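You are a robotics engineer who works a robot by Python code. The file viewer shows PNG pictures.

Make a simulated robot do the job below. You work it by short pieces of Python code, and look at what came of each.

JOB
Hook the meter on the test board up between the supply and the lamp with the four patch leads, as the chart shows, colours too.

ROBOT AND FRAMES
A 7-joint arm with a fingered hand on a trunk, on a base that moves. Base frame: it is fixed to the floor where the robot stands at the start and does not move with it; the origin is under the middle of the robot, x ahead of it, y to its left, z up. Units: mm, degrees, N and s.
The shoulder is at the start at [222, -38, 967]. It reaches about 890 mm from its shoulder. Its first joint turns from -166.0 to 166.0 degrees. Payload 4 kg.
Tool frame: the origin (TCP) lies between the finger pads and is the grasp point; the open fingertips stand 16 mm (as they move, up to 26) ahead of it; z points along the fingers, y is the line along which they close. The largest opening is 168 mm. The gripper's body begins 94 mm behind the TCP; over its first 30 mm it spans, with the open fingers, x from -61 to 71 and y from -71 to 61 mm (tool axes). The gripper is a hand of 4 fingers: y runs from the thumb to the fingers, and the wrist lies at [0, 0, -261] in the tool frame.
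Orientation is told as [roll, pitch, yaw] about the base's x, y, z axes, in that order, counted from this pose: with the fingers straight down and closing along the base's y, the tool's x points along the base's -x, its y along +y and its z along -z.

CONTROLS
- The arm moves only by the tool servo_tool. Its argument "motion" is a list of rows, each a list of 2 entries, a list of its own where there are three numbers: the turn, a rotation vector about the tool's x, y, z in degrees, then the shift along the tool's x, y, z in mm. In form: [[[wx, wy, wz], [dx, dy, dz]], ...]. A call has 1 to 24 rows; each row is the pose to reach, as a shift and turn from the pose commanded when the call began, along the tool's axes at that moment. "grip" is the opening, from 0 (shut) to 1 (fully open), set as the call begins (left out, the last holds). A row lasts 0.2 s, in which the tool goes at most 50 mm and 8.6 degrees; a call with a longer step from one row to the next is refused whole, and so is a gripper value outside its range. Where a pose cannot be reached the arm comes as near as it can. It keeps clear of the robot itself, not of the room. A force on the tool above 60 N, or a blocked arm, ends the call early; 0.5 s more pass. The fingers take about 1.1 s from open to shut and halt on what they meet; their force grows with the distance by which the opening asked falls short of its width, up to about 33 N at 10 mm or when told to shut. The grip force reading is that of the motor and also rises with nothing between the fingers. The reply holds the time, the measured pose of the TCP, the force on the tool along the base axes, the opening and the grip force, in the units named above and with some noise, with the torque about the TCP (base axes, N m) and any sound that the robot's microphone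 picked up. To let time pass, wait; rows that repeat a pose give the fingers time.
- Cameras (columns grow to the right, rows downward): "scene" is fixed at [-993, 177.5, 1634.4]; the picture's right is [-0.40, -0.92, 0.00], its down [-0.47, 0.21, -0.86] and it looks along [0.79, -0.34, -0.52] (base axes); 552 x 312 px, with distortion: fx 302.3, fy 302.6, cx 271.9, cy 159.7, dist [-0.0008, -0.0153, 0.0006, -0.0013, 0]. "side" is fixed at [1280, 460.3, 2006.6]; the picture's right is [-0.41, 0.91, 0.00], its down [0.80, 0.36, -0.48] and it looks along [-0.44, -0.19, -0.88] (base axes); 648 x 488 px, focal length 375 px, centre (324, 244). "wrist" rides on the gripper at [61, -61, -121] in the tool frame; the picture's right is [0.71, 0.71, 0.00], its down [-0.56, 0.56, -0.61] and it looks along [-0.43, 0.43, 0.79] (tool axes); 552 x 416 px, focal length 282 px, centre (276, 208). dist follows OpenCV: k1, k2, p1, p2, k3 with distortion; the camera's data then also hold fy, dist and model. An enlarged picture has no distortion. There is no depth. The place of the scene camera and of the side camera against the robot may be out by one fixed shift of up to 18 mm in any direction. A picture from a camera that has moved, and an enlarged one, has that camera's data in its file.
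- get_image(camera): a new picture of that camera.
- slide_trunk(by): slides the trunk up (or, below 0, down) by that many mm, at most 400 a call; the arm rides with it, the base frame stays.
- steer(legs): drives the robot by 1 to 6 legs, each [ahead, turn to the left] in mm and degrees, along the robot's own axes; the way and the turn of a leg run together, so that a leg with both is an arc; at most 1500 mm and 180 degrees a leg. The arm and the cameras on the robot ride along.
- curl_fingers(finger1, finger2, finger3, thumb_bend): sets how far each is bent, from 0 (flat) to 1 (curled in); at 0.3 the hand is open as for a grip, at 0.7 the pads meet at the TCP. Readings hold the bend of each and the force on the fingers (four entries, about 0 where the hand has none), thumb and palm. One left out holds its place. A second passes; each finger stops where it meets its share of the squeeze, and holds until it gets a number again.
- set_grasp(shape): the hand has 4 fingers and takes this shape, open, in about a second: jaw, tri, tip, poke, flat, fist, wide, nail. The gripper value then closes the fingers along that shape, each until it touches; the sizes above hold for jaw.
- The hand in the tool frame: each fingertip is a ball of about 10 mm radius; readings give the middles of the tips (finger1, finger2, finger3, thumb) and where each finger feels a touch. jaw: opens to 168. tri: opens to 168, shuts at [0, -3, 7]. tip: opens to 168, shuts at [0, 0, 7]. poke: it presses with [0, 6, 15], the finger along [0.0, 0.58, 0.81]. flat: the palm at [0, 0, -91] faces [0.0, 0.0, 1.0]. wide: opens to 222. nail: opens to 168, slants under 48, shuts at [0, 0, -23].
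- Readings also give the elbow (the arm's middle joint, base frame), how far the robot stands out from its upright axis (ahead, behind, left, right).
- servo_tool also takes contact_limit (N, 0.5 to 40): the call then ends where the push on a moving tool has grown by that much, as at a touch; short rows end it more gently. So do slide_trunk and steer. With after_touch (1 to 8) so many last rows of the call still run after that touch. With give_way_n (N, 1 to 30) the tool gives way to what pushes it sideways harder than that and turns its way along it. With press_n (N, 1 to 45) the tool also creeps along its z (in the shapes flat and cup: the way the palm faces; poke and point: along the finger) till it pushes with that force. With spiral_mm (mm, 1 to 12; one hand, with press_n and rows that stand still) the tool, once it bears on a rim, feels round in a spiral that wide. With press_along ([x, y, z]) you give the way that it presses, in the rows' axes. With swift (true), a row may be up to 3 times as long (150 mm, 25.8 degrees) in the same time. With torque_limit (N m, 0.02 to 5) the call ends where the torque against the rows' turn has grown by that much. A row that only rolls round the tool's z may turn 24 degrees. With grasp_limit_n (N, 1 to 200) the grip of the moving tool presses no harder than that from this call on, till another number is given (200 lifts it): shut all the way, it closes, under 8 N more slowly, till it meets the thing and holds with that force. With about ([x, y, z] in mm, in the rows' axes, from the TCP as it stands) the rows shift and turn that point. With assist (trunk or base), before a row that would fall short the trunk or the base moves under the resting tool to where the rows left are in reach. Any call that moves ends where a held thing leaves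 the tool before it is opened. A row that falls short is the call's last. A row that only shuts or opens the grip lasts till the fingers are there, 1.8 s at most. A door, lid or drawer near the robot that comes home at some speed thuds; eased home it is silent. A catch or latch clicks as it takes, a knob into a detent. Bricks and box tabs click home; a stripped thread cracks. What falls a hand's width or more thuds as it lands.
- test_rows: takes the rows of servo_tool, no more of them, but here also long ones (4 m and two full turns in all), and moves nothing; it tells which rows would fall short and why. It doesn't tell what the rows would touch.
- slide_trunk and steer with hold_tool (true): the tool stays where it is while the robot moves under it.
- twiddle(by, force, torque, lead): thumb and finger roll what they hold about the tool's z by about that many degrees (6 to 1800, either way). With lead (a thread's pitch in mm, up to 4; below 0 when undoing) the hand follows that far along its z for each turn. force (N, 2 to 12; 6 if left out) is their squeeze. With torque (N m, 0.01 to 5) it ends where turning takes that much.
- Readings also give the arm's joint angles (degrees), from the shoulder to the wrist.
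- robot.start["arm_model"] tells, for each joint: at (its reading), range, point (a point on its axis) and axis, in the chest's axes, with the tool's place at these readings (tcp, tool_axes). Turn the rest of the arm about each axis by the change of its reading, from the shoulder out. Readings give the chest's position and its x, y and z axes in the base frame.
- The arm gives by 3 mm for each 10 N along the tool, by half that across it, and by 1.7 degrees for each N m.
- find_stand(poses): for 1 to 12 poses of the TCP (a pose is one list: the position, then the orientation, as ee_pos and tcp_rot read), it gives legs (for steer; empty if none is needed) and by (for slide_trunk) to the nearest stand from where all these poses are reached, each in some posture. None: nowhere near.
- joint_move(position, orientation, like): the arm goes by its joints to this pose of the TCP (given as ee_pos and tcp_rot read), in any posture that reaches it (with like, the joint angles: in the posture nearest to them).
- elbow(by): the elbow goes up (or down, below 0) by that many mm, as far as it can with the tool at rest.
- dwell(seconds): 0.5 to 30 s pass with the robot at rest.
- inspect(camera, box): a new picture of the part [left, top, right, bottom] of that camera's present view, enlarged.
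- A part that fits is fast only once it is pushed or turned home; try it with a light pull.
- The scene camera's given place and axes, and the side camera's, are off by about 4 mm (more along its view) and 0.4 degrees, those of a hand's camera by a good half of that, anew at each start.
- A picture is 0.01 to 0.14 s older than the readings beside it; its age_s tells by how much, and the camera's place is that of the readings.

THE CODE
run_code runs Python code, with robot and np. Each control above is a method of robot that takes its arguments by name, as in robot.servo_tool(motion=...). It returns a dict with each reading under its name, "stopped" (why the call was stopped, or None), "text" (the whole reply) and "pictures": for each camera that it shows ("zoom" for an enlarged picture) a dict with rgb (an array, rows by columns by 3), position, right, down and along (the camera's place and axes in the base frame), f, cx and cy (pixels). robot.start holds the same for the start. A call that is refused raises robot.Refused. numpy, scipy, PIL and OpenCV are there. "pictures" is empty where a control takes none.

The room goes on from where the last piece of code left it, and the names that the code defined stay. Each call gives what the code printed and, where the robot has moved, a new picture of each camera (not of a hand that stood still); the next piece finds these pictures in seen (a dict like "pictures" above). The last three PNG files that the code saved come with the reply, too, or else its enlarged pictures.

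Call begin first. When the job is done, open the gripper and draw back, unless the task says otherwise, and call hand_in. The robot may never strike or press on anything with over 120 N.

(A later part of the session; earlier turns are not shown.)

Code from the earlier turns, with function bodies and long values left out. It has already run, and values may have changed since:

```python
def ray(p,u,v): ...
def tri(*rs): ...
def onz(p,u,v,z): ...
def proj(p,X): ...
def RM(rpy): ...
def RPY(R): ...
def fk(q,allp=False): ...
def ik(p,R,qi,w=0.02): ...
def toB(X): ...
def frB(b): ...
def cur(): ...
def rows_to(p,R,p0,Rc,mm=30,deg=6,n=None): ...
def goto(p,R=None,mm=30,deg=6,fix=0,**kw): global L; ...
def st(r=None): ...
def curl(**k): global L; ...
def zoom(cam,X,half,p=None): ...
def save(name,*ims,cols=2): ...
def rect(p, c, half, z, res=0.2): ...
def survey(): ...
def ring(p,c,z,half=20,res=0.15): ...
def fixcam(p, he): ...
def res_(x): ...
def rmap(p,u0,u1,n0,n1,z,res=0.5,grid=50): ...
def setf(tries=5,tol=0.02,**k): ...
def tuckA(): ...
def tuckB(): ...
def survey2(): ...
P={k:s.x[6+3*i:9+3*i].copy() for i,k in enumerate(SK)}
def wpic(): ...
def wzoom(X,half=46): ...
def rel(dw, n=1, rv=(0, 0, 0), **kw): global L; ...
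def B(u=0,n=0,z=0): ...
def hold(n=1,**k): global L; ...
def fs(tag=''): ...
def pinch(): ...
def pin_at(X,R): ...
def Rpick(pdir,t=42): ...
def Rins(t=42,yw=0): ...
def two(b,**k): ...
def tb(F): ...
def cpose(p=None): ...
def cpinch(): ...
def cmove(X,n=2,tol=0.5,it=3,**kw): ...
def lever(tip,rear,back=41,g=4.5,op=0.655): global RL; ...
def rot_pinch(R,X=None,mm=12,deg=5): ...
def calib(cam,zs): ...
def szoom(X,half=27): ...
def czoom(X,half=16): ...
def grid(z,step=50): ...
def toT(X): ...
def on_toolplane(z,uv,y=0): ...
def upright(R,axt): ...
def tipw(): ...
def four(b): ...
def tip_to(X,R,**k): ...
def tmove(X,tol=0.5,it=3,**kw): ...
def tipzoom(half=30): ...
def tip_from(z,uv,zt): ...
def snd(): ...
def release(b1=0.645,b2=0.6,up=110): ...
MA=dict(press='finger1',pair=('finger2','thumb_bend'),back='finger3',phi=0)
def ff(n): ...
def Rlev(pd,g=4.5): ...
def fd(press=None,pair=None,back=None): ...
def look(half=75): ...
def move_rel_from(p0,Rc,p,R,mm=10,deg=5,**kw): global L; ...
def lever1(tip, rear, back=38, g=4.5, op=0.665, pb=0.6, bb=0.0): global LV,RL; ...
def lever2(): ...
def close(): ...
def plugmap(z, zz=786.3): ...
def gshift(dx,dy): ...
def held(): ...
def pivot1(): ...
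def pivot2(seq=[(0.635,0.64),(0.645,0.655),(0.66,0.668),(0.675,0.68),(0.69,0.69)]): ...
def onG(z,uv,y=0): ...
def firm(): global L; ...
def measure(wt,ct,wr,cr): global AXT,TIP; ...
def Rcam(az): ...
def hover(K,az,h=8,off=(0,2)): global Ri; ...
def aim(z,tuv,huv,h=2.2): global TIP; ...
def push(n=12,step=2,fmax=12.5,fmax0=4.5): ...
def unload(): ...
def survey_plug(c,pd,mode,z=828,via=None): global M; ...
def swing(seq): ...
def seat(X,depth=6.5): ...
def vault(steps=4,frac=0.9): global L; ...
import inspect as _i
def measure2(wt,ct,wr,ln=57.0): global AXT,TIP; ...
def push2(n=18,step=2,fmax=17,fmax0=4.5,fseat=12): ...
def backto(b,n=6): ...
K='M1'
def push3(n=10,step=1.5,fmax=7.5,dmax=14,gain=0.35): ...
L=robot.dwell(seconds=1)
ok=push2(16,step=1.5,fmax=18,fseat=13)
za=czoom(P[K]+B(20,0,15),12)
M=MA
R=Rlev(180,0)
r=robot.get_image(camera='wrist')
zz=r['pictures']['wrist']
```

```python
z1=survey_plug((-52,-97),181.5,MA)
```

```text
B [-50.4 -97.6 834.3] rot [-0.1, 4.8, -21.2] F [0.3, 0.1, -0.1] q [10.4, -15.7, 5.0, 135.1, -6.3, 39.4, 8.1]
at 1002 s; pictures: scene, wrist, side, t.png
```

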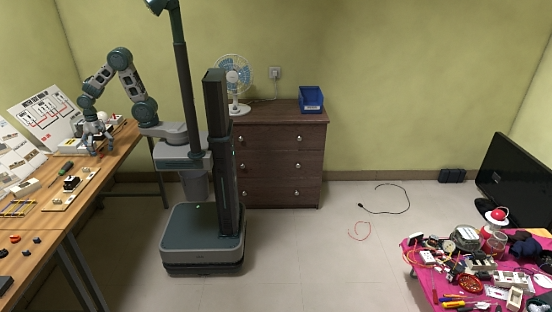

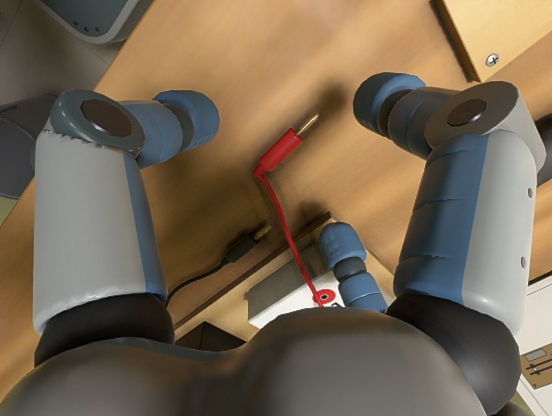

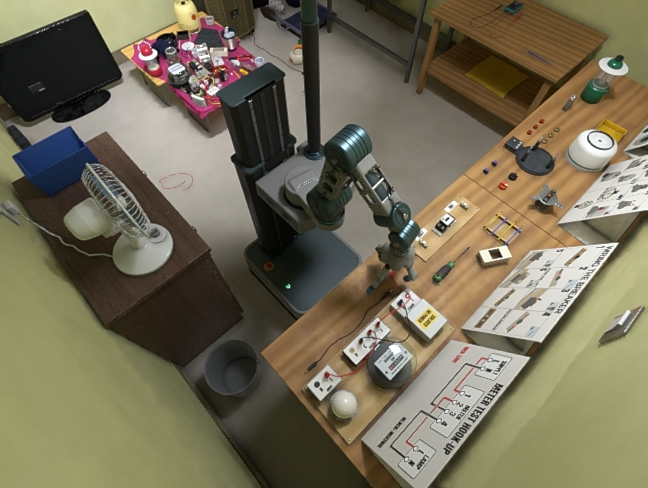

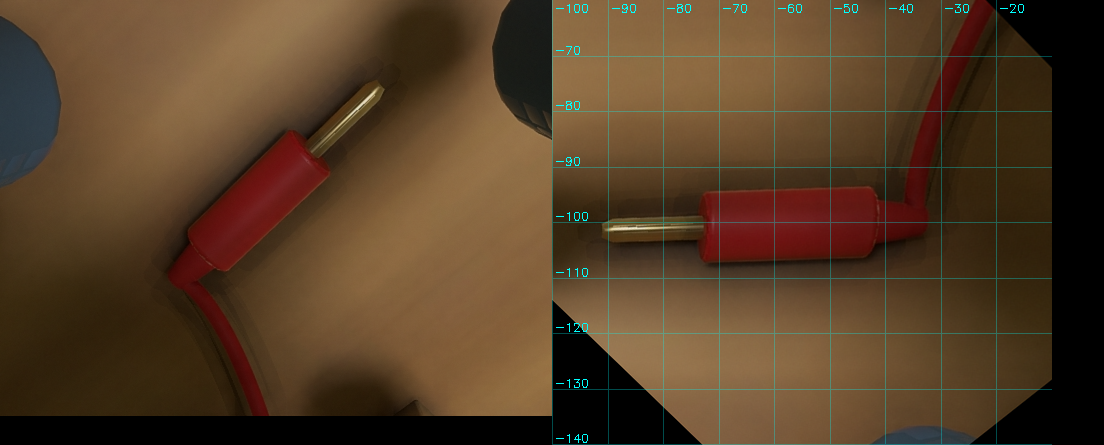

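```python
z0=lever1((-91,-101.5),(-42.3,-100),back=38.5,g=5.5,pb=0.603); save('t',z0,plugmap(z0))
```

```text
hover bend [0.6, 0.66, 0.03, 0.66] tips [[30.6, 0.0, 6.5], [-0.2, 17.9, 7.1], [-124.9, -0.4, -14.7], [0.1, -18.6, 7.1]] ff [0.0, 0.0, 0.0, 0.0, 0.0, 0.1] touch None F [0.4, -0.1, -0.3] pinch [-53.4 -97.6 804. ]
[-54.2 -99.8 803.6] [ -52.5 -100.3]
at 1008 s; pictures: scene, wrist, side, t.png
```

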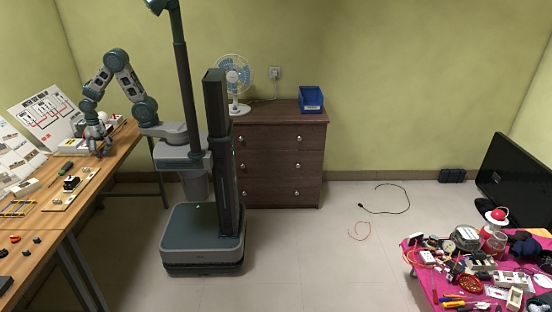

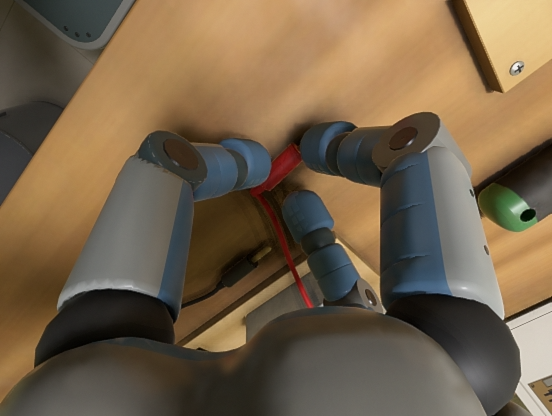

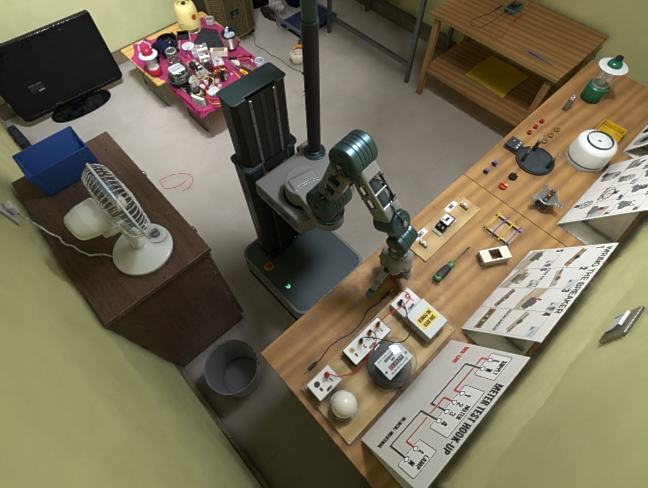

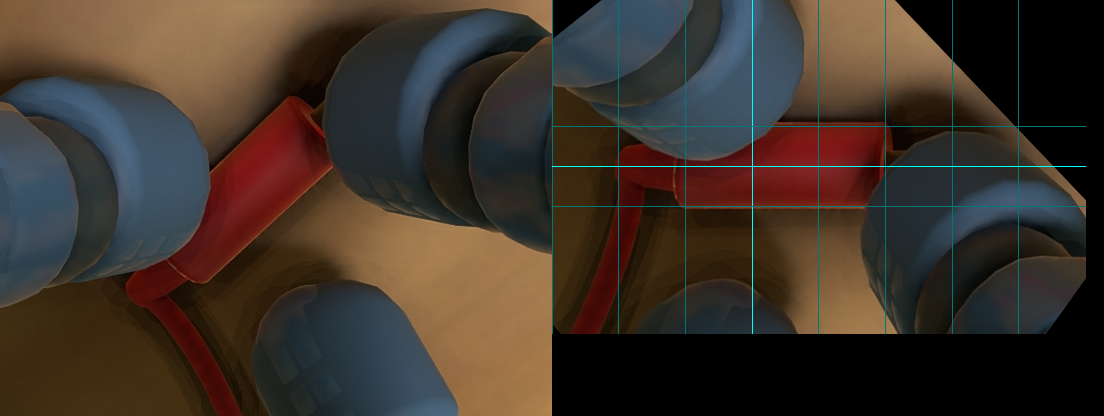

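```python
gshift(-0.3,0.2);za=lever2();zb=close();rel(B(0,0,14),4);fs('lift');save('t',za,zb,look(70),czoom(pinch(),12),cols=2)
```

```text
low bend [0.6, 0.66, 0.03, 0.66] tips [[30.6, 0.0, 6.5], [-0.2, 17.9, 7.1], [-124.9, -0.4, -14.7], [0.1, -18.6, 7.1]] ff [0.1, 0.0, 0.0, 0.1, 0.1, 0.0] touch None F [0.5, -0.2, 0.0] pinch [-54.  -97.9 795.9]
down bend [0.6, 0.66, 0.03, 0.66] tips [[30.0, 0.0, 6.8], [-0.2, 17.9, 7.1], [-124.9, -0.4, -14.7], [0.1, -18.6, 7.1]] ff [4.1, 0.0, 0.0, 0.0, 0.0, 0.0] touch [[31.3, 0.0, 17.2], None, None, None] F [-1.3, 1.0, 3.0] pinch [-54.2 -97.5 791.7]
[-53.8 -98.3 791.9]
0.678 bend [0.6, 0.67, 0.03, 0.67] tips [[30.0, 0.0, 6.8], [-0.4, 15.8, 7.5], [-124.9, -0.4, -14.7], [-0.4, -16.3, 6.7]] ff [5.7, 0.0, 0.0, 0.1, 0.1, 0.0] touch [[30.5, 0.2, 18.0], None, None, None] F [-0.38, -0.21, 5.78] pinch [-54.3 -97.5 791.9]
0.695 bend [0.6, 0.67, 0.03, 0.69] tips [[30.0, 0.0, 6.8], [0.6, 14.4, 7.7], [-124.9, -0.4, -14.7], [-0.7, -10.3, 7.0]] ff [3.4, 7.6, 0.0, 0.1, 6.1, 0.0] touch [[31.2, -0.6, 16.9], [-2.2, 9.9, 10.9], None, [0.2, -3.6, 6.7]] F [-0.87, 0.22, 6.15] pinch [-54.2 -97.7 792.2]
up3 bend [0.6, 0.68, 0.03, 0.69] tips [[31.7, -0.7, 7.6], [-0.4, 12.5, 6.7], [-124.9, -0.4, -14.7], [0.0, -14.4, 7.6]] ff [0.4, 1.4, 0.0, 0.1, 1.3, 0.1] touch [[29.6, -0.1, 15.8], [0.7, 5.2, 8.0], None, [-0.3, -7.3, 6.1]] F [0.3, 1.0, 1.0] pinch [-53.  -98.6 792.3]
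lift bend [0.6, 0.66, 0.03, 0.7] tips [[31.7, -0.7, 7.6], [-0.4, 17.3, 8.6], [-124.9, -0.4, -14.7], [-0.1, -9.9, 6.3]] ff [0.2, 3.4, 0.0, 0.0, 3.4, 0.0] touch [None, [0.2, 9.1, 8.4], None, [-0.5, -3.1, 8.2]] F [1.0, -0.7, 0.6] pinch [-53.9 -99.4 806.9]
at 1017 s; pictures: scene, wrist, side, t.png
```

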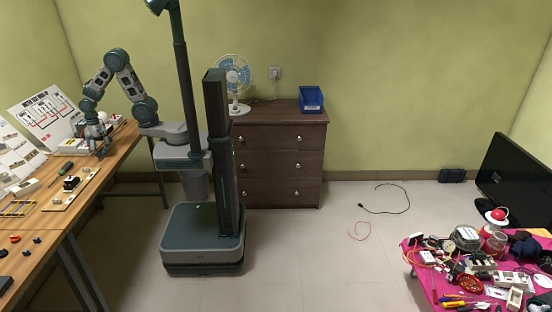

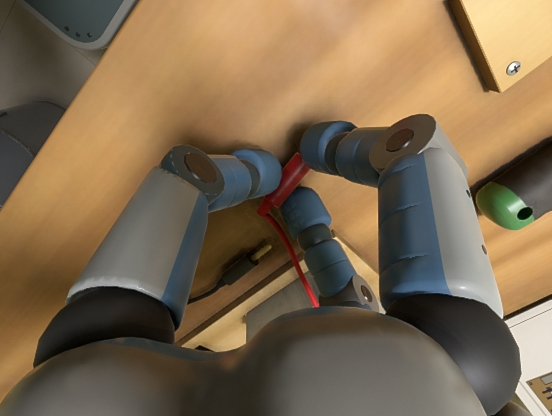

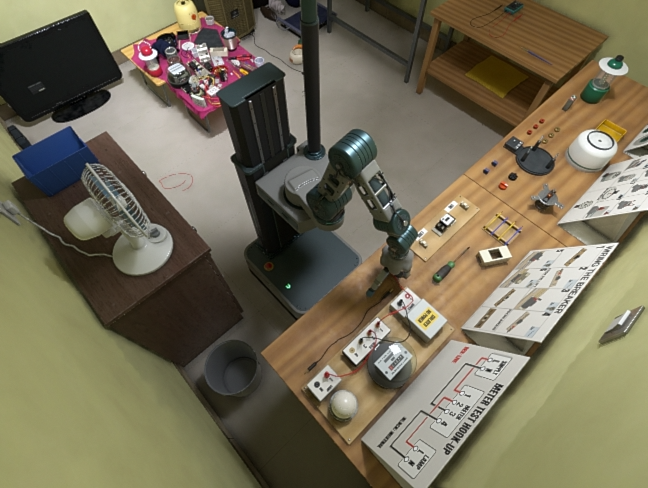

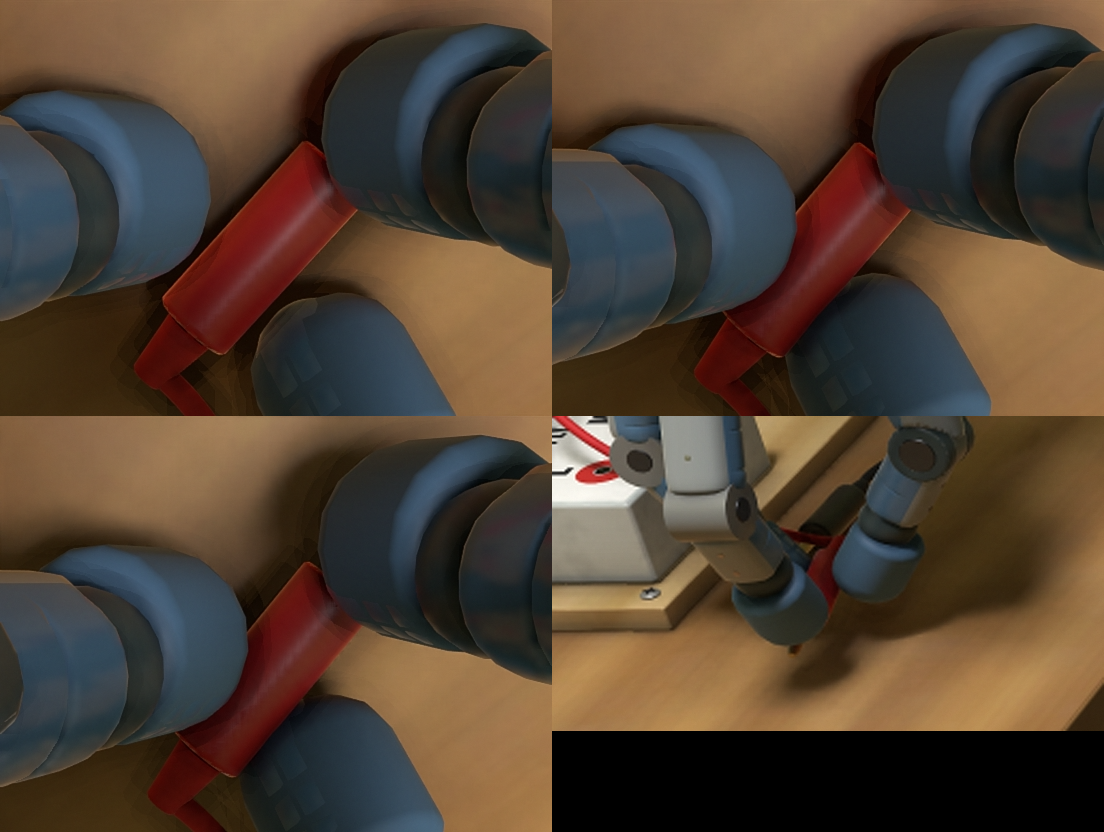

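```python
rel(B(0,0,7),2)
curl(**fd(pair=0.70));fs('pair')
ims=swing([('press',0.613),('press',0.626)])
backto(0.50,n=8)
rot_pinch(Rlev(205,3),frB([-55,-105,815]));fs()
backto(0.60)
rel(B(0,0,6),3)
ims+=swing([('back',0.62),('press',0.63),('back',0.638),('back',0.655),('press',0.642)])
save('t',*ims[-5:],czoom(pinch(),12),cols=2)
```

```text
pair bend [0.6, 0.65, 0.03, 0.71] tips [[29.4, 0.3, 7.2], [0.7, 18.0, 9.6], [-124.9, -0.4, -14.7], [0.0, -9.2, 6.2]] ff [0.1, 3.3, 0.0, 0.0, 3.0, 0.1] touch [None, [0.2, 10.9, 9.2], None, [-0.1, 0.1, 8.5]] F [-0.27, -0.22, -0.13] pinch [-52.6 -96.6 813.9]
('press', 0.613) bend [0.61, 0.65, 0.03, 0.7] tips [[29.4, -0.3, 6.8], [0.2, 16.7, 9.8], [-124.9, -0.4, -14.7], [0.1, -9.9, 7.3]] ff [0.0, 2.4, 0.0, 0.0, 2.4, 0.1] touch [None, [0.4, 9.3, 9.1], None, [-0.1, -4.1, 8.1]] F [-0.06, 0.03, 0.04] pinch [-52.6 -96.6 813.9]
('press', 0.626) bend [0.63, 0.65, 0.03, 0.7] tips [[25.0, 0.3, 6.0], [-0.2, 18.3, 11.3], [-124.9, -0.4, -14.7], [0.2, -9.3, 6.7]] ff [0.2, 2.3, 0.0, 0.1, 2.2, 0.0] touch [None, [-0.4, 10.1, 10.4], None, [0.7, -1.8, 8.5]] F [0.02, -0.06, -0.26] pinch [-52.6 -96.6 813.8]
back bend [0.62, 0.64, 0.5, 0.7] tips [[26.1, -0.1, 7.3], [0.2, 14.5, 13.6], [-51.7, 0.6, 6.3], [0.2, -9.1, 7.7]] ff [0.0, 2.2, 0.0, 0.0, 2.4, 0.1] touch [None, [-2.0, 6.7, 13.9], None, [-2.3, -2.8, 12.2]] F [0.03, -0.17, -0.02] pinch [-52.6 -96.6 813.8]
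short by 2.7 0.6 clock: 1031.8
ee_pos: [672.0, 456.5, 821.2]
tcp_rot: [-0.4, 2.7, 1.7]
wrist_force: [-0.9, -0.1, -0.8]
ft_torque: [0.03, 0.0, -0.03]
finger_gap: 12.6
gripper_force: 1.6
shape: fingers
bend: [0.62, 0.64, 0.5, 0.7]
finger forces: [0.0, 2.0, 0.0, 0.0, 2.1, 0.1]
fingertips: [[26.1, -0.1, 7.3], [0.2, 14.5
 bend [0.62, 0.64, 0.5, 0.7] tips [[26.1, -0.1, 7.3], [0.2, 14.5, 13.6], [-51.7, 0.6, 6.3], [0.2, -9.1, 7.7]] ff [0.0, 2.0, 0.0, 0.0, 2.1, 0.1] touch [None, [-2.1, 6.6, 14.7], None, [-1.3, -1.6, 12.8]] F [-0.9, -0.1, -0.8] pinch [ -54.8 -107.6  814.2]
back bend [0.62, 0.67, 0.6, 0.71] tips [[26.1, -0.1, 7.3], [0.1, 9.2, 11.9], [-31.5, 0.0, 6.4], [-0.5, -8.8, 6.3]] ff [0.0, 0.0, 0.0, 0.0, 0.0, 0.0] touch None F [0.16, 0.19, -0.01] pinch [ -55.  -107.3  814.2]
('back', 0.62) bend [0.62, 0.67, 0.62, 0.71] tips [[26.1, -0.1, 7.3], [0.1, 9.2, 11.9], [-27.0, 0.5, 5.9], [-0.5, -8.8, 6.3]] ff [0.0, 0.0, 0.1, 0.0, 0.0, 0.1] touch None F [0.12, 0.23, 0.07] pinch [ -56.3 -108.1  822. ]
at 1036 s; pictures: scene, wrist, side, t.png
```

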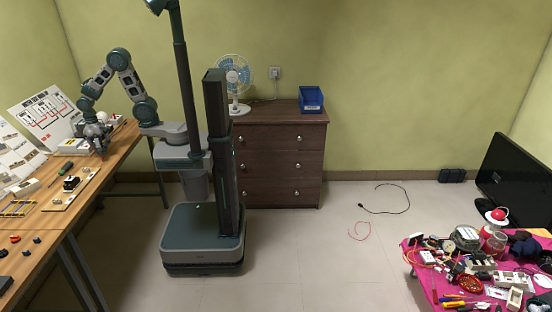

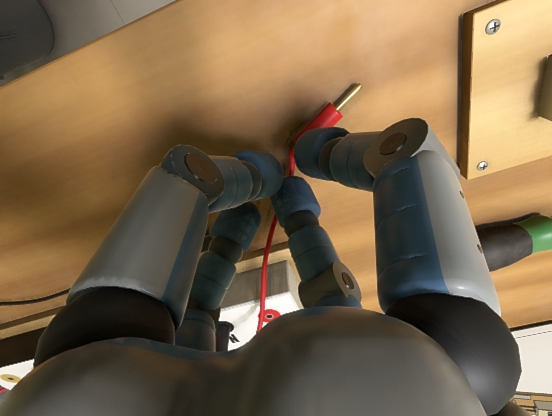

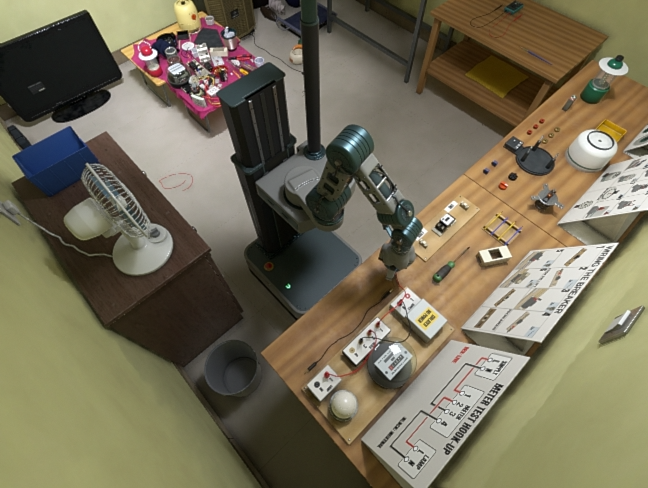

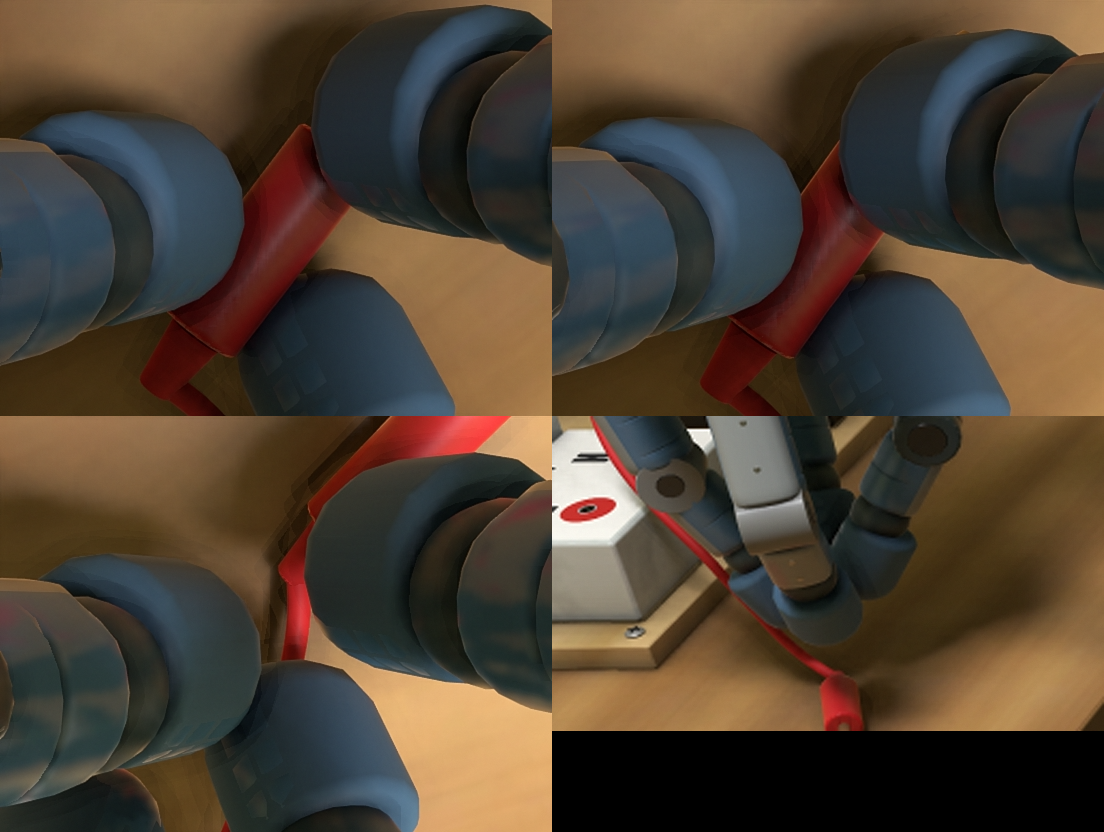

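```python
hold(1,grasp_limit_n=200);rel(B(0,0,25),3);setf(**fd(0.45,0.5,0.3),tol=0.07);fs()
z1=survey_plug((-72,-120),207,MA)
```

```text
bend [0.45, 0.57, 0.37, 0.5] tips [[62.2, -0.6, 6.1], [0.8, 34.2, 12.3], [-77.7, -0.5, 9.0], [0.7, -50.6, 6.1]] ff [0.1, 0.0, 0.0, 0.1, 0.0, 0.0] touch None F [0.02, -0.17, -0.34] pinch [ -55.9 -106.3  846.1]
short by 3.0 0.3 clock: 1046.0
ee_pos: [652.2, 448.8, 835.3]
tcp_rot: [0.1, 5.0, 4.3]
wrist_force: [-0.8, 0.2, -0.2]
ft_torque: [0.02, 0.01, 0.0]
finger_gap: 65.2
gripper_force: 0.1
shape: fingers
bend: [0.45, 0.5, 0.0, 0.5]
finger forces: [0.1, 0.0, 0.1, 0.0, 0.1, 0.0]
fingertips: [[62.2, -0.6, 6.1], [-0.1, 52.4, 6
B [ -69.7 -122.2  835.3] rot [0.1, 5.0, 4.3] F [-0.8, 0.2, -0.2] q [12.6, -24.1, 3.5, 136.9, -6.4, 40.5, -11.1]
at 1046 s; pictures: scene, wrist, side, t.png
```

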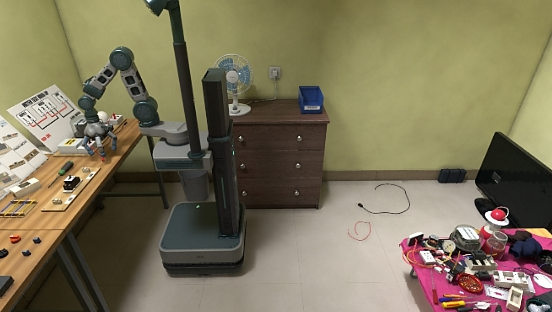

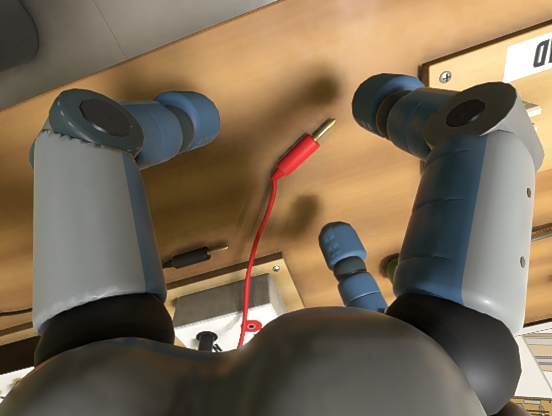

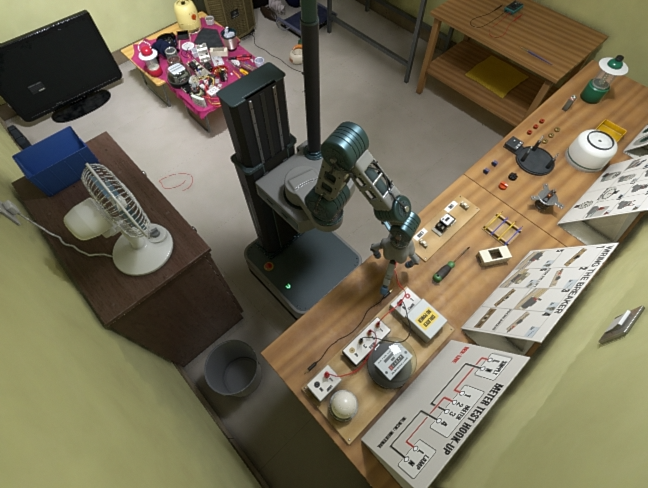

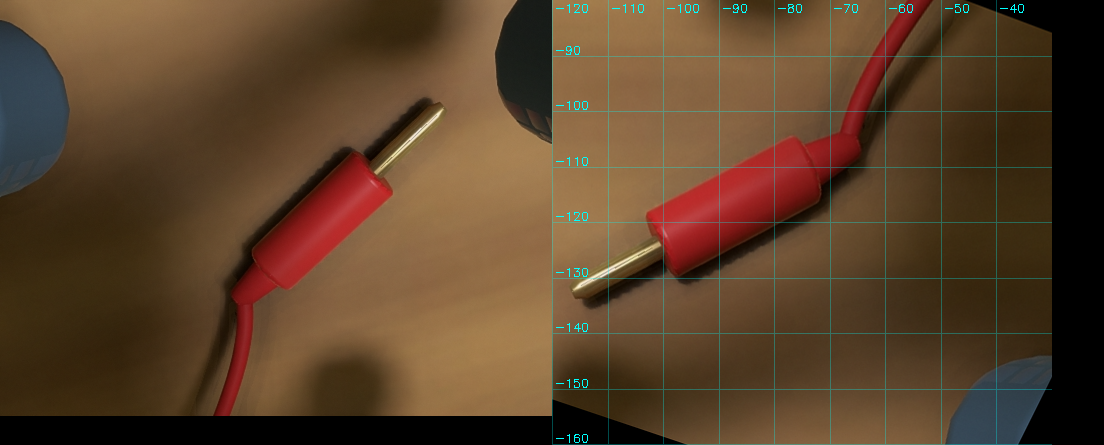

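```python
z0=lever1((-116,-132.8),(-73.5,-110.3),back=39,g=5.0,pb=0.603); save('t',z0,plugmap(z0),czoom(frB([20,-57,795]),10),cols=2)
```

```text
hover bend [0.6, 0.66, 0.0, 0.66] tips [[31.2, 0.2, 7.3], [0.1, 18.5, 6.7], [-125.2, 0.3, -14.8], [-0.7, -17.0, 7.6]] ff [0.0, 0.1, 0.0, 0.0, 0.0, 0.0] touch None F [-0.3, -0.4, 0.1] pinch [ -81.4 -113.3  804.1]
[ -81.6 -114.4  804.5] [ -81.5 -114.6]
at 1049 s; pictures: scene, wrist, side, t.png
```

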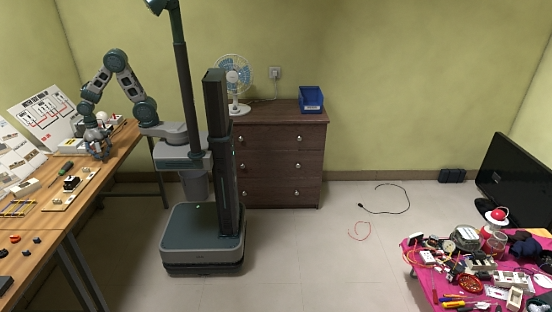

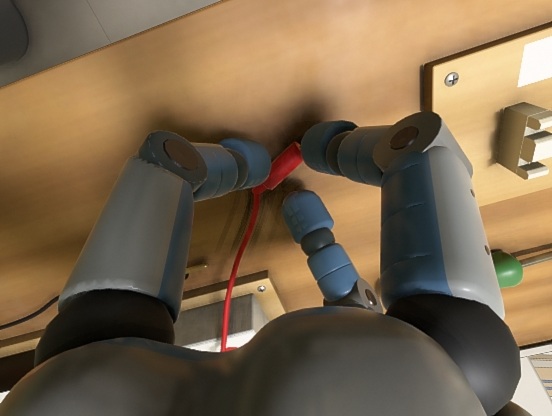

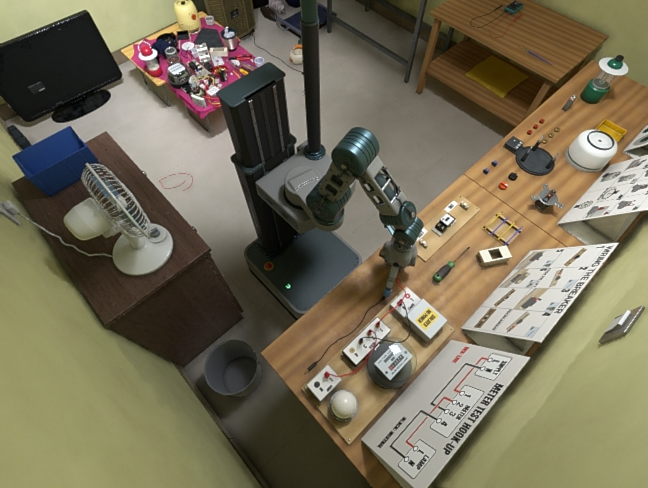

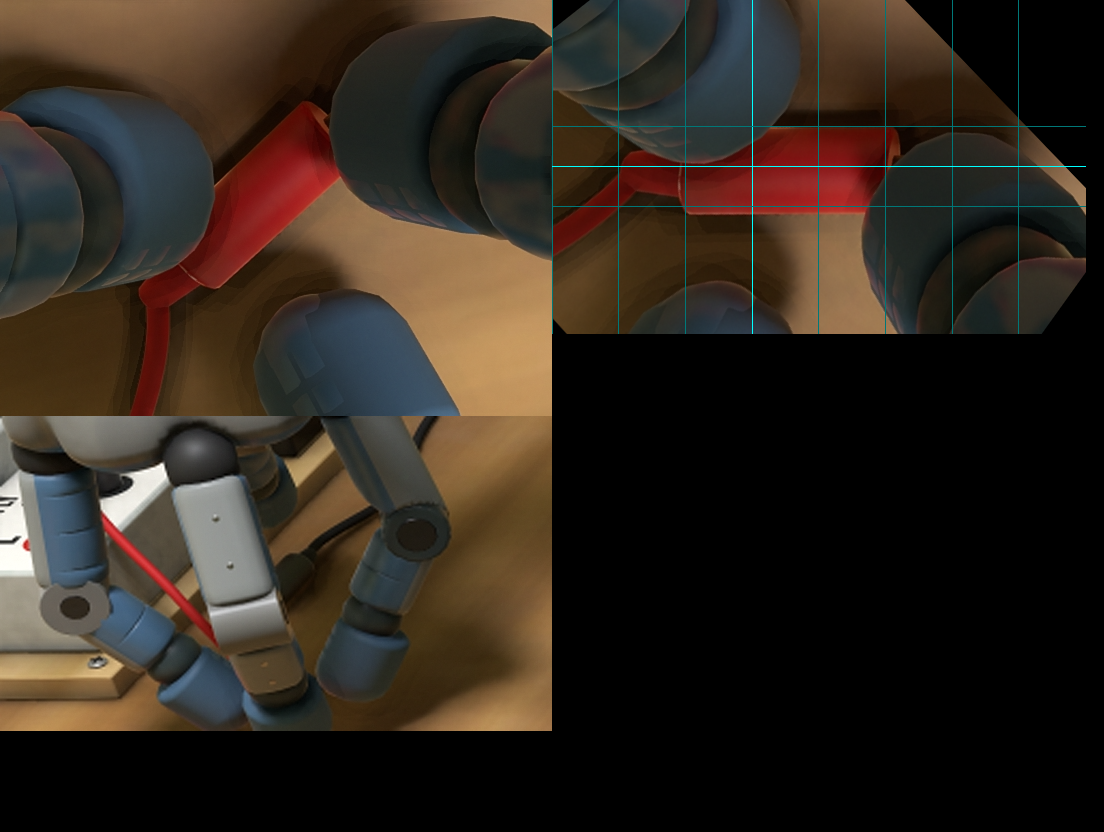

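```python
gshift(0.4,-0.4);za=lever2()
hold(1,grasp_limit_n=11)
curl(finger2=0.678,thumb_bend=0.678);fs()
curl(finger2=0.697,thumb_bend=0.688);fs();zb=look(70)
rel(B(0,0,3),3);fs('up3');rel(B(0,0,14),4);fs('lift');L=robot.dwell(seconds=1);fs();save('t',za,zb,look(70),czoom(pinch(),12),cols=2)
```

```text
low bend [0.6, 0.66, 0.0, 0.66] tips [[31.2, 0.2, 7.3], [0.1, 18.5, 6.7], [-125.2, 0.3, -14.8], [-0.7, -17.0, 7.6]] ff [0.2, 0.0, 0.0, 0.0, 0.0, 0.1] touch None F [0.6, -0.6, 0.6] pinch [ -81.  -113.4  794.6]
down bend [0.6, 0.66, 0.0, 0.66] tips [[30.3, 0.8, 6.6], [0.1, 18.5, 6.7], [-125.2, 0.3, -14.8], [-0.7, -17.0, 7.6]] ff [3.9, 0.1, 0.0, 0.0, 0.0, 0.1] touch [[32.2, 0.9, 18.1], None, None, None] F [-0.7, 0.0, 4.3] pinch [ -81.3 -113.8  792.1]
[ -82.3 -114.6  793.2]
 bend [0.6, 0.67, 0.0, 0.67] tips [[30.2, 0.3, 6.0], [0.5, 15.9, 6.7], [-125.2, 0.3, -14.8], [-0.1, -16.1, 7.0]] ff [2.8, 0.0, 0.0, 0.0, 0.0, 0.0] touch [[32.0, 0.6, 17.1], None, None, None] F [-0.59, -0.1, 2.34] pinch [ -81.  -114.   791.9]
 bend [0.6, 0.68, 0.0, 0.68] tips [[30.2, 0.3, 6.0], [0.5, 13.2, 7.4], [-125.2, 0.3, -14.8], [0.6, -14.1, 6.8]] ff [1.6, 4.0, 0.0, 0.0, 4.0, 0.1] touch [[33.1, -1.2, 18.1], [0.5, 6.3, 6.6], None, [0.4, -5.3, 6.8]] F [-0.28, 0.21, 2.33] pinch [ -80.8 -113.8  792. ]
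up3 bend [0.6, 0.68, 0.0, 0.68] tips [[30.2, 0.3, 6.0], [0.5, 13.2, 7.4], [-125.2, 0.3, -14.8], [0.6, -14.1, 6.8]] ff [0.2, 3.5, 0.1, 0.0, 3.5, 0.0] touch [None, [0.2, 5.5, 7.2], None, [0.0, -6.7, 7.9]] F [-0.1, -0.1, 1.0] pinch [ -80.7 -113.3  794. ]
lift bend [0.6, 0.68, 0.0, 0.68] tips [[30.2, 0.3, 6.0], [0.5, 13.2, 7.4], [-125.2, 0.3, -14.8], [-0.4, -14.2, 7.0]] ff [0.1, 3.5, 0.0, 0.0, 3.5, 0.0] touch [None, [0.2, 6.0, 7.3], None, [0.1, -6.2, 7.2]] F [0.3, -0.9, -1.0] pinch [ -81.6 -113.8  808.4]
 bend [0.6, 0.68, 0.0, 0.68] tips [[30.2, 0.3, 6.0], [0.5, 13.2, 7.4], [-125.2, 0.3, -14.8], [-0.4, -14.2, 7.0]] ff [0.2, 3.5, 0.0, 0.0, 3.5, 0.1] touch [None, [-0.1, 5.4, 6.6], None, [-0.4, -5.8, 6.9]] F [-0.22, 0.27, 0.04] pinch [ -81.6 -113.9  808.4]
at 1061 s; pictures: scene, wrist, side, t.png
```

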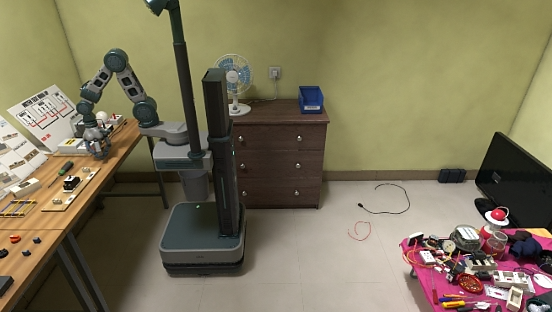

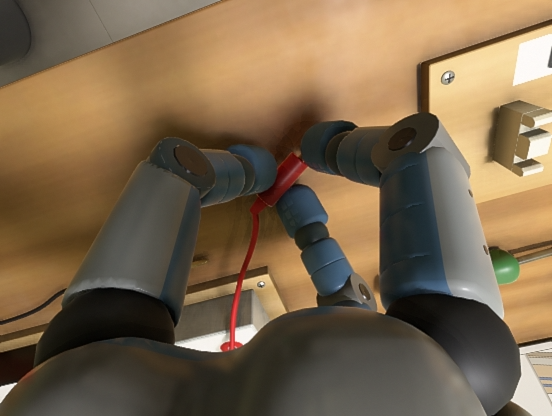

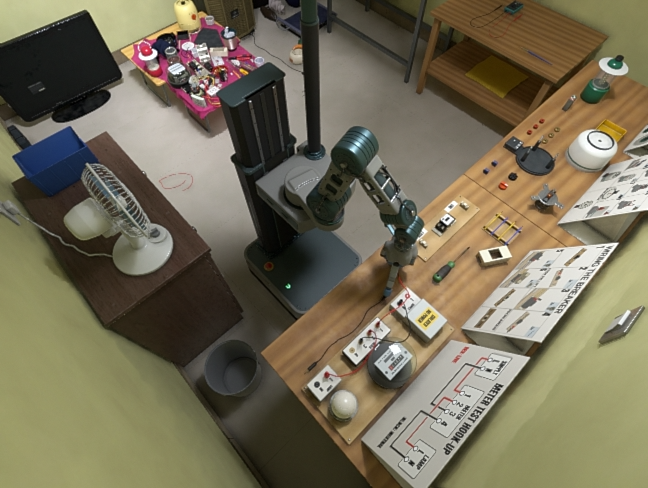

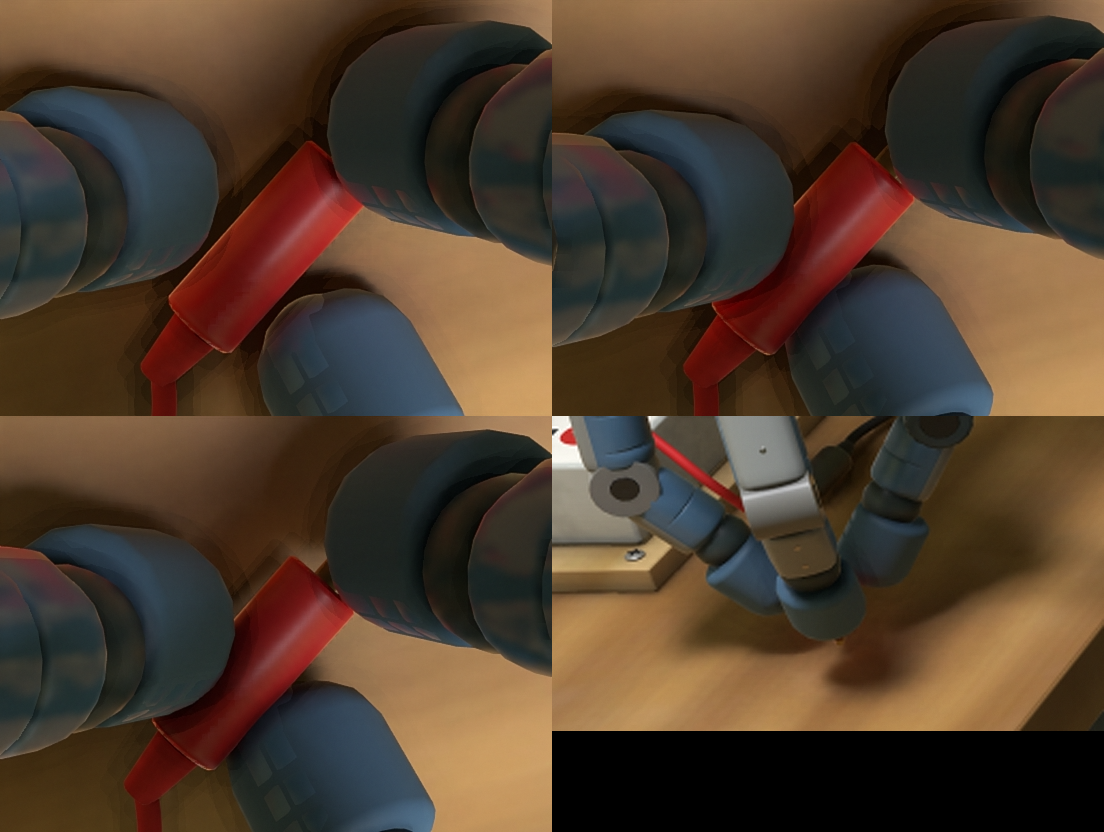

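```python
rel(B(0,0,7),2)
rot_pinch(Rlev(200,3),frB([-75,-112,816]));fs()
backto(0.585,n=10)
ims=swing([('press',0.613),('press',0.623)])
ims+=swing([('back',0.605),('back',0.62)])
save('t',*ims,cols=2)
```

```text
bend [0.6, 0.68, 0.0, 0.68] tips [[30.2, 0.3, 6.0], [0.5, 13.2, 7.4], [-125.2, 0.3, -14.8], [-0.4, -14.2, 7.0]] ff [0.0, 3.5, 0.0, 0.0, 3.5, 0.0] touch [None, [1.0, 6.5, 7.0], None, [-0.1, -6.2, 6.9]] F [0.3, 0.0, -0.9] pinch [ -75.3 -113.7  816.5]
back bend [0.6, 0.69, 0.47, 0.68] tips [[30.2, 0.3, 6.0], [-0.1, 11.0, 7.0], [-56.5, -0.6, 14.9], [-0.1, -14.1, 6.2]] ff [0.0, 0.0, 0.0, 0.0, 0.0, 0.0] touch None F [0.03, -0.11, -0.09] pinch [ -75.3 -113.7  816.4]
('press', 0.613) bend [0.61, 0.69, 0.47, 0.68] tips [[28.1, 0.8, 6.6], [-0.1, 11.0, 7.0], [-56.5, -0.6, 14.9], [-0.1, -14.1, 6.2]] ff [0.0, 0.0, 0.0, 0.1, 0.0, 0.1] touch None F [-0.04, -0.18, -0.33] pinch [ -75.3 -113.7  816.4]
('back', 0.605) bend [0.61, 0.69, 0.5, 0.68] tips [[28.1, 0.8, 6.6], [-0.1, 11.0, 7.0], [-49.3, 0.5, 16.2], [-0.1, -14.1, 6.2]] ff [0.0, 0.1, 0.1, 0.1, 0.1, 0.0] touch None F [-0.05, 0.07, 0.12] pinch [ -75.3 -113.7  816.4]
at 1074 s; pictures: scene, wrist, side, t.png
```

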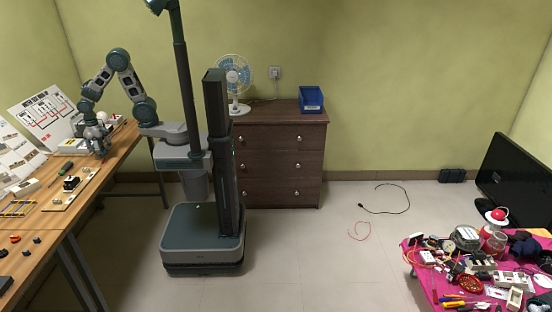

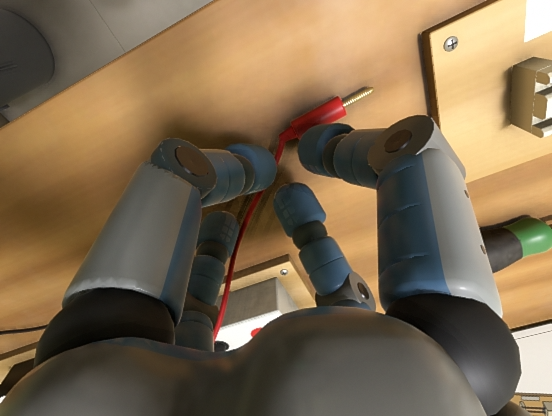

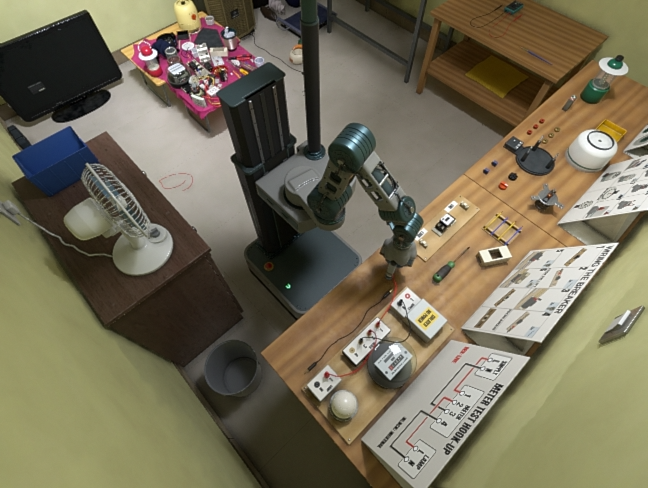

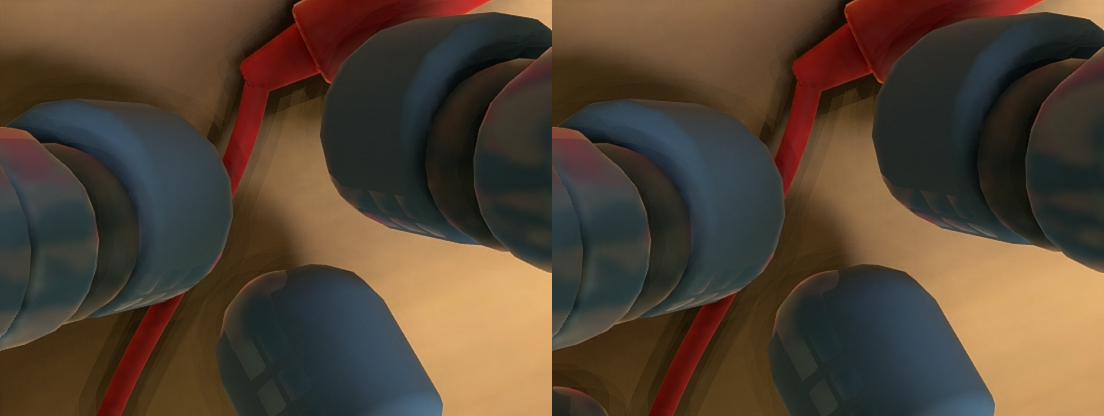

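```python
hold(1,grasp_limit_n=200);rel(B(0,0,30),3);setf(**fd(0.45,0.5,0.3),tol=0.07);fs()
r=robot.get_image(camera='wrist');zz=r['pictures']['wrist']
save('t',rmap(zz,-240,60,-200,0,786.3,0.4,20),czoom(frB([-100,-100,810]),25),cols=1)
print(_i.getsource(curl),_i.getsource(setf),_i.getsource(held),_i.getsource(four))
```

```text
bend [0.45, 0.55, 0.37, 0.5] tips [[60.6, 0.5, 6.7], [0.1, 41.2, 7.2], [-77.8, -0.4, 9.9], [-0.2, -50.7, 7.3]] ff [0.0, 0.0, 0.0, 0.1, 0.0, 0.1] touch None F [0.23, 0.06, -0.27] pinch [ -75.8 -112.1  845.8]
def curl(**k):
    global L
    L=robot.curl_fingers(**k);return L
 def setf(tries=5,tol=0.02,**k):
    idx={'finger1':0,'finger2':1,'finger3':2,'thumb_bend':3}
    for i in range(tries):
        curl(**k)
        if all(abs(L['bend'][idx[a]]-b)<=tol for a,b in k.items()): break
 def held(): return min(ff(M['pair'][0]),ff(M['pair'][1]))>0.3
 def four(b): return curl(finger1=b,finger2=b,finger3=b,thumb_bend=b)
at 1077 s; pictures: scene, wrist, side, t.png
```

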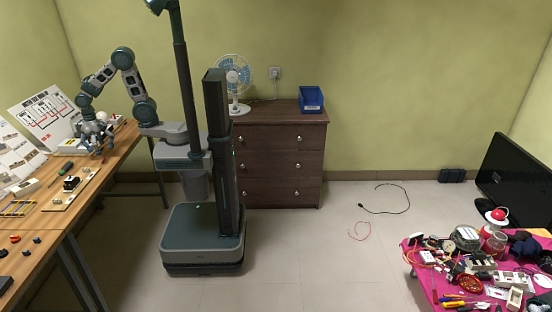

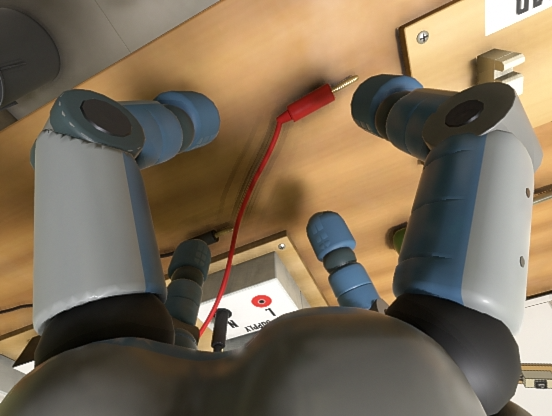

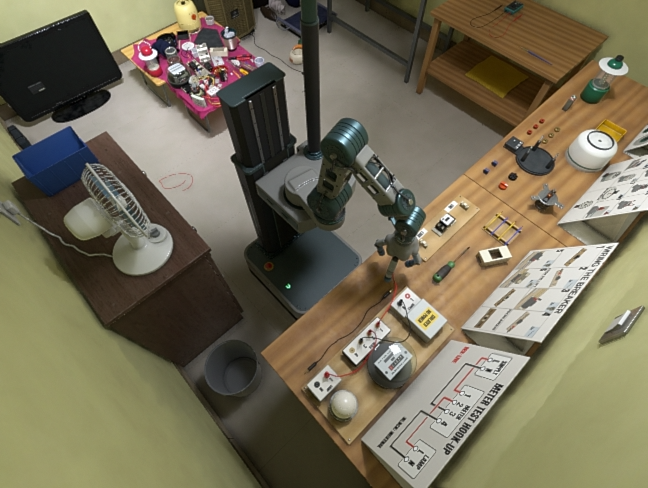

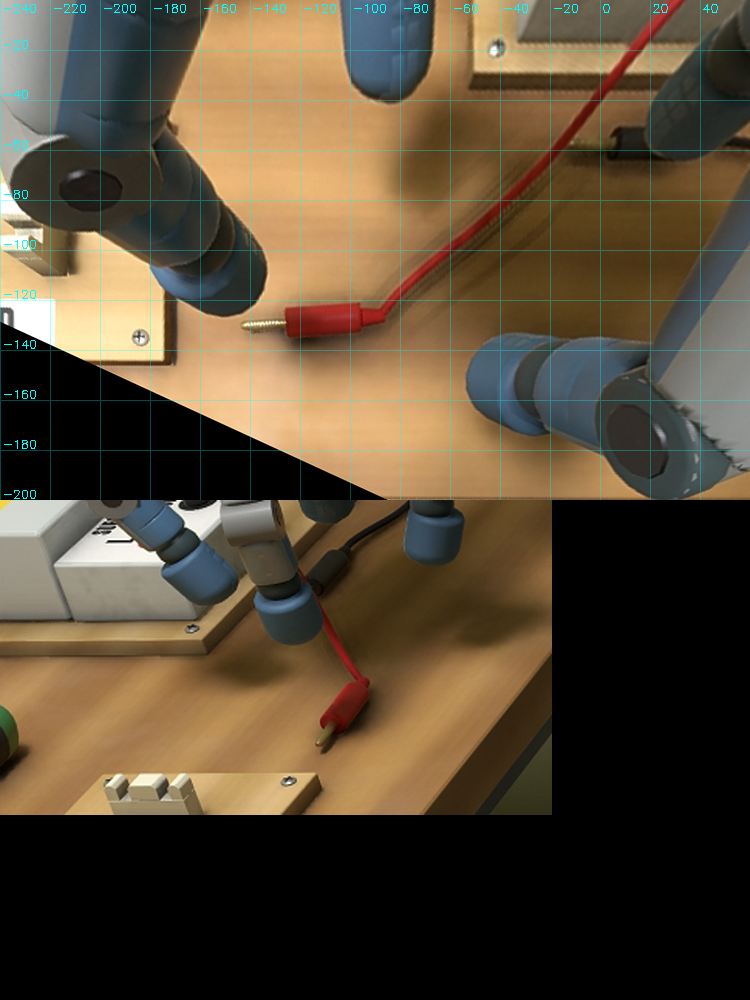

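```python
def survey_low(c,pd,mode,z=830):
    global M
    M=mode;hold(1,grasp_limit_n=200)
    setf(**fd(0.5,0.5,0.0),tol=0.05)
    R=Rlev(pd,5)
    goto(pin_at(frB([c[0],c[1],z]),R),R,mm=15,contact_limit=8);st()
    a=np.array([np.cos(np.radians(pd)),np.sin(np.radians(pd))]);m=np.array(c)+8*a
    z1=wzoom(frB([m[0],m[1],787]),85)
    u0=int(round((m[0]-45)/10)*10);n0=int(round((m[1]-40)/10)*10)
    save('t',z1,rmap(z1,u0,u0+90,n0,n0+80,786.3,0.18,10))
    return z1
rel(B(0,-10,15),2)
z1=survey_low((-104,-127),184,MA)
```

```text
B [-104.2 -127.9  838.3] rot [0.1, 4.7, -19.3] F [-0.5, 0.4, -0.3] q [4.7, -19.2, 0.4, 140.3, -6.0, 38.1, 15.1]
at 1082 s; pictures: scene, wrist, side, t.png
```

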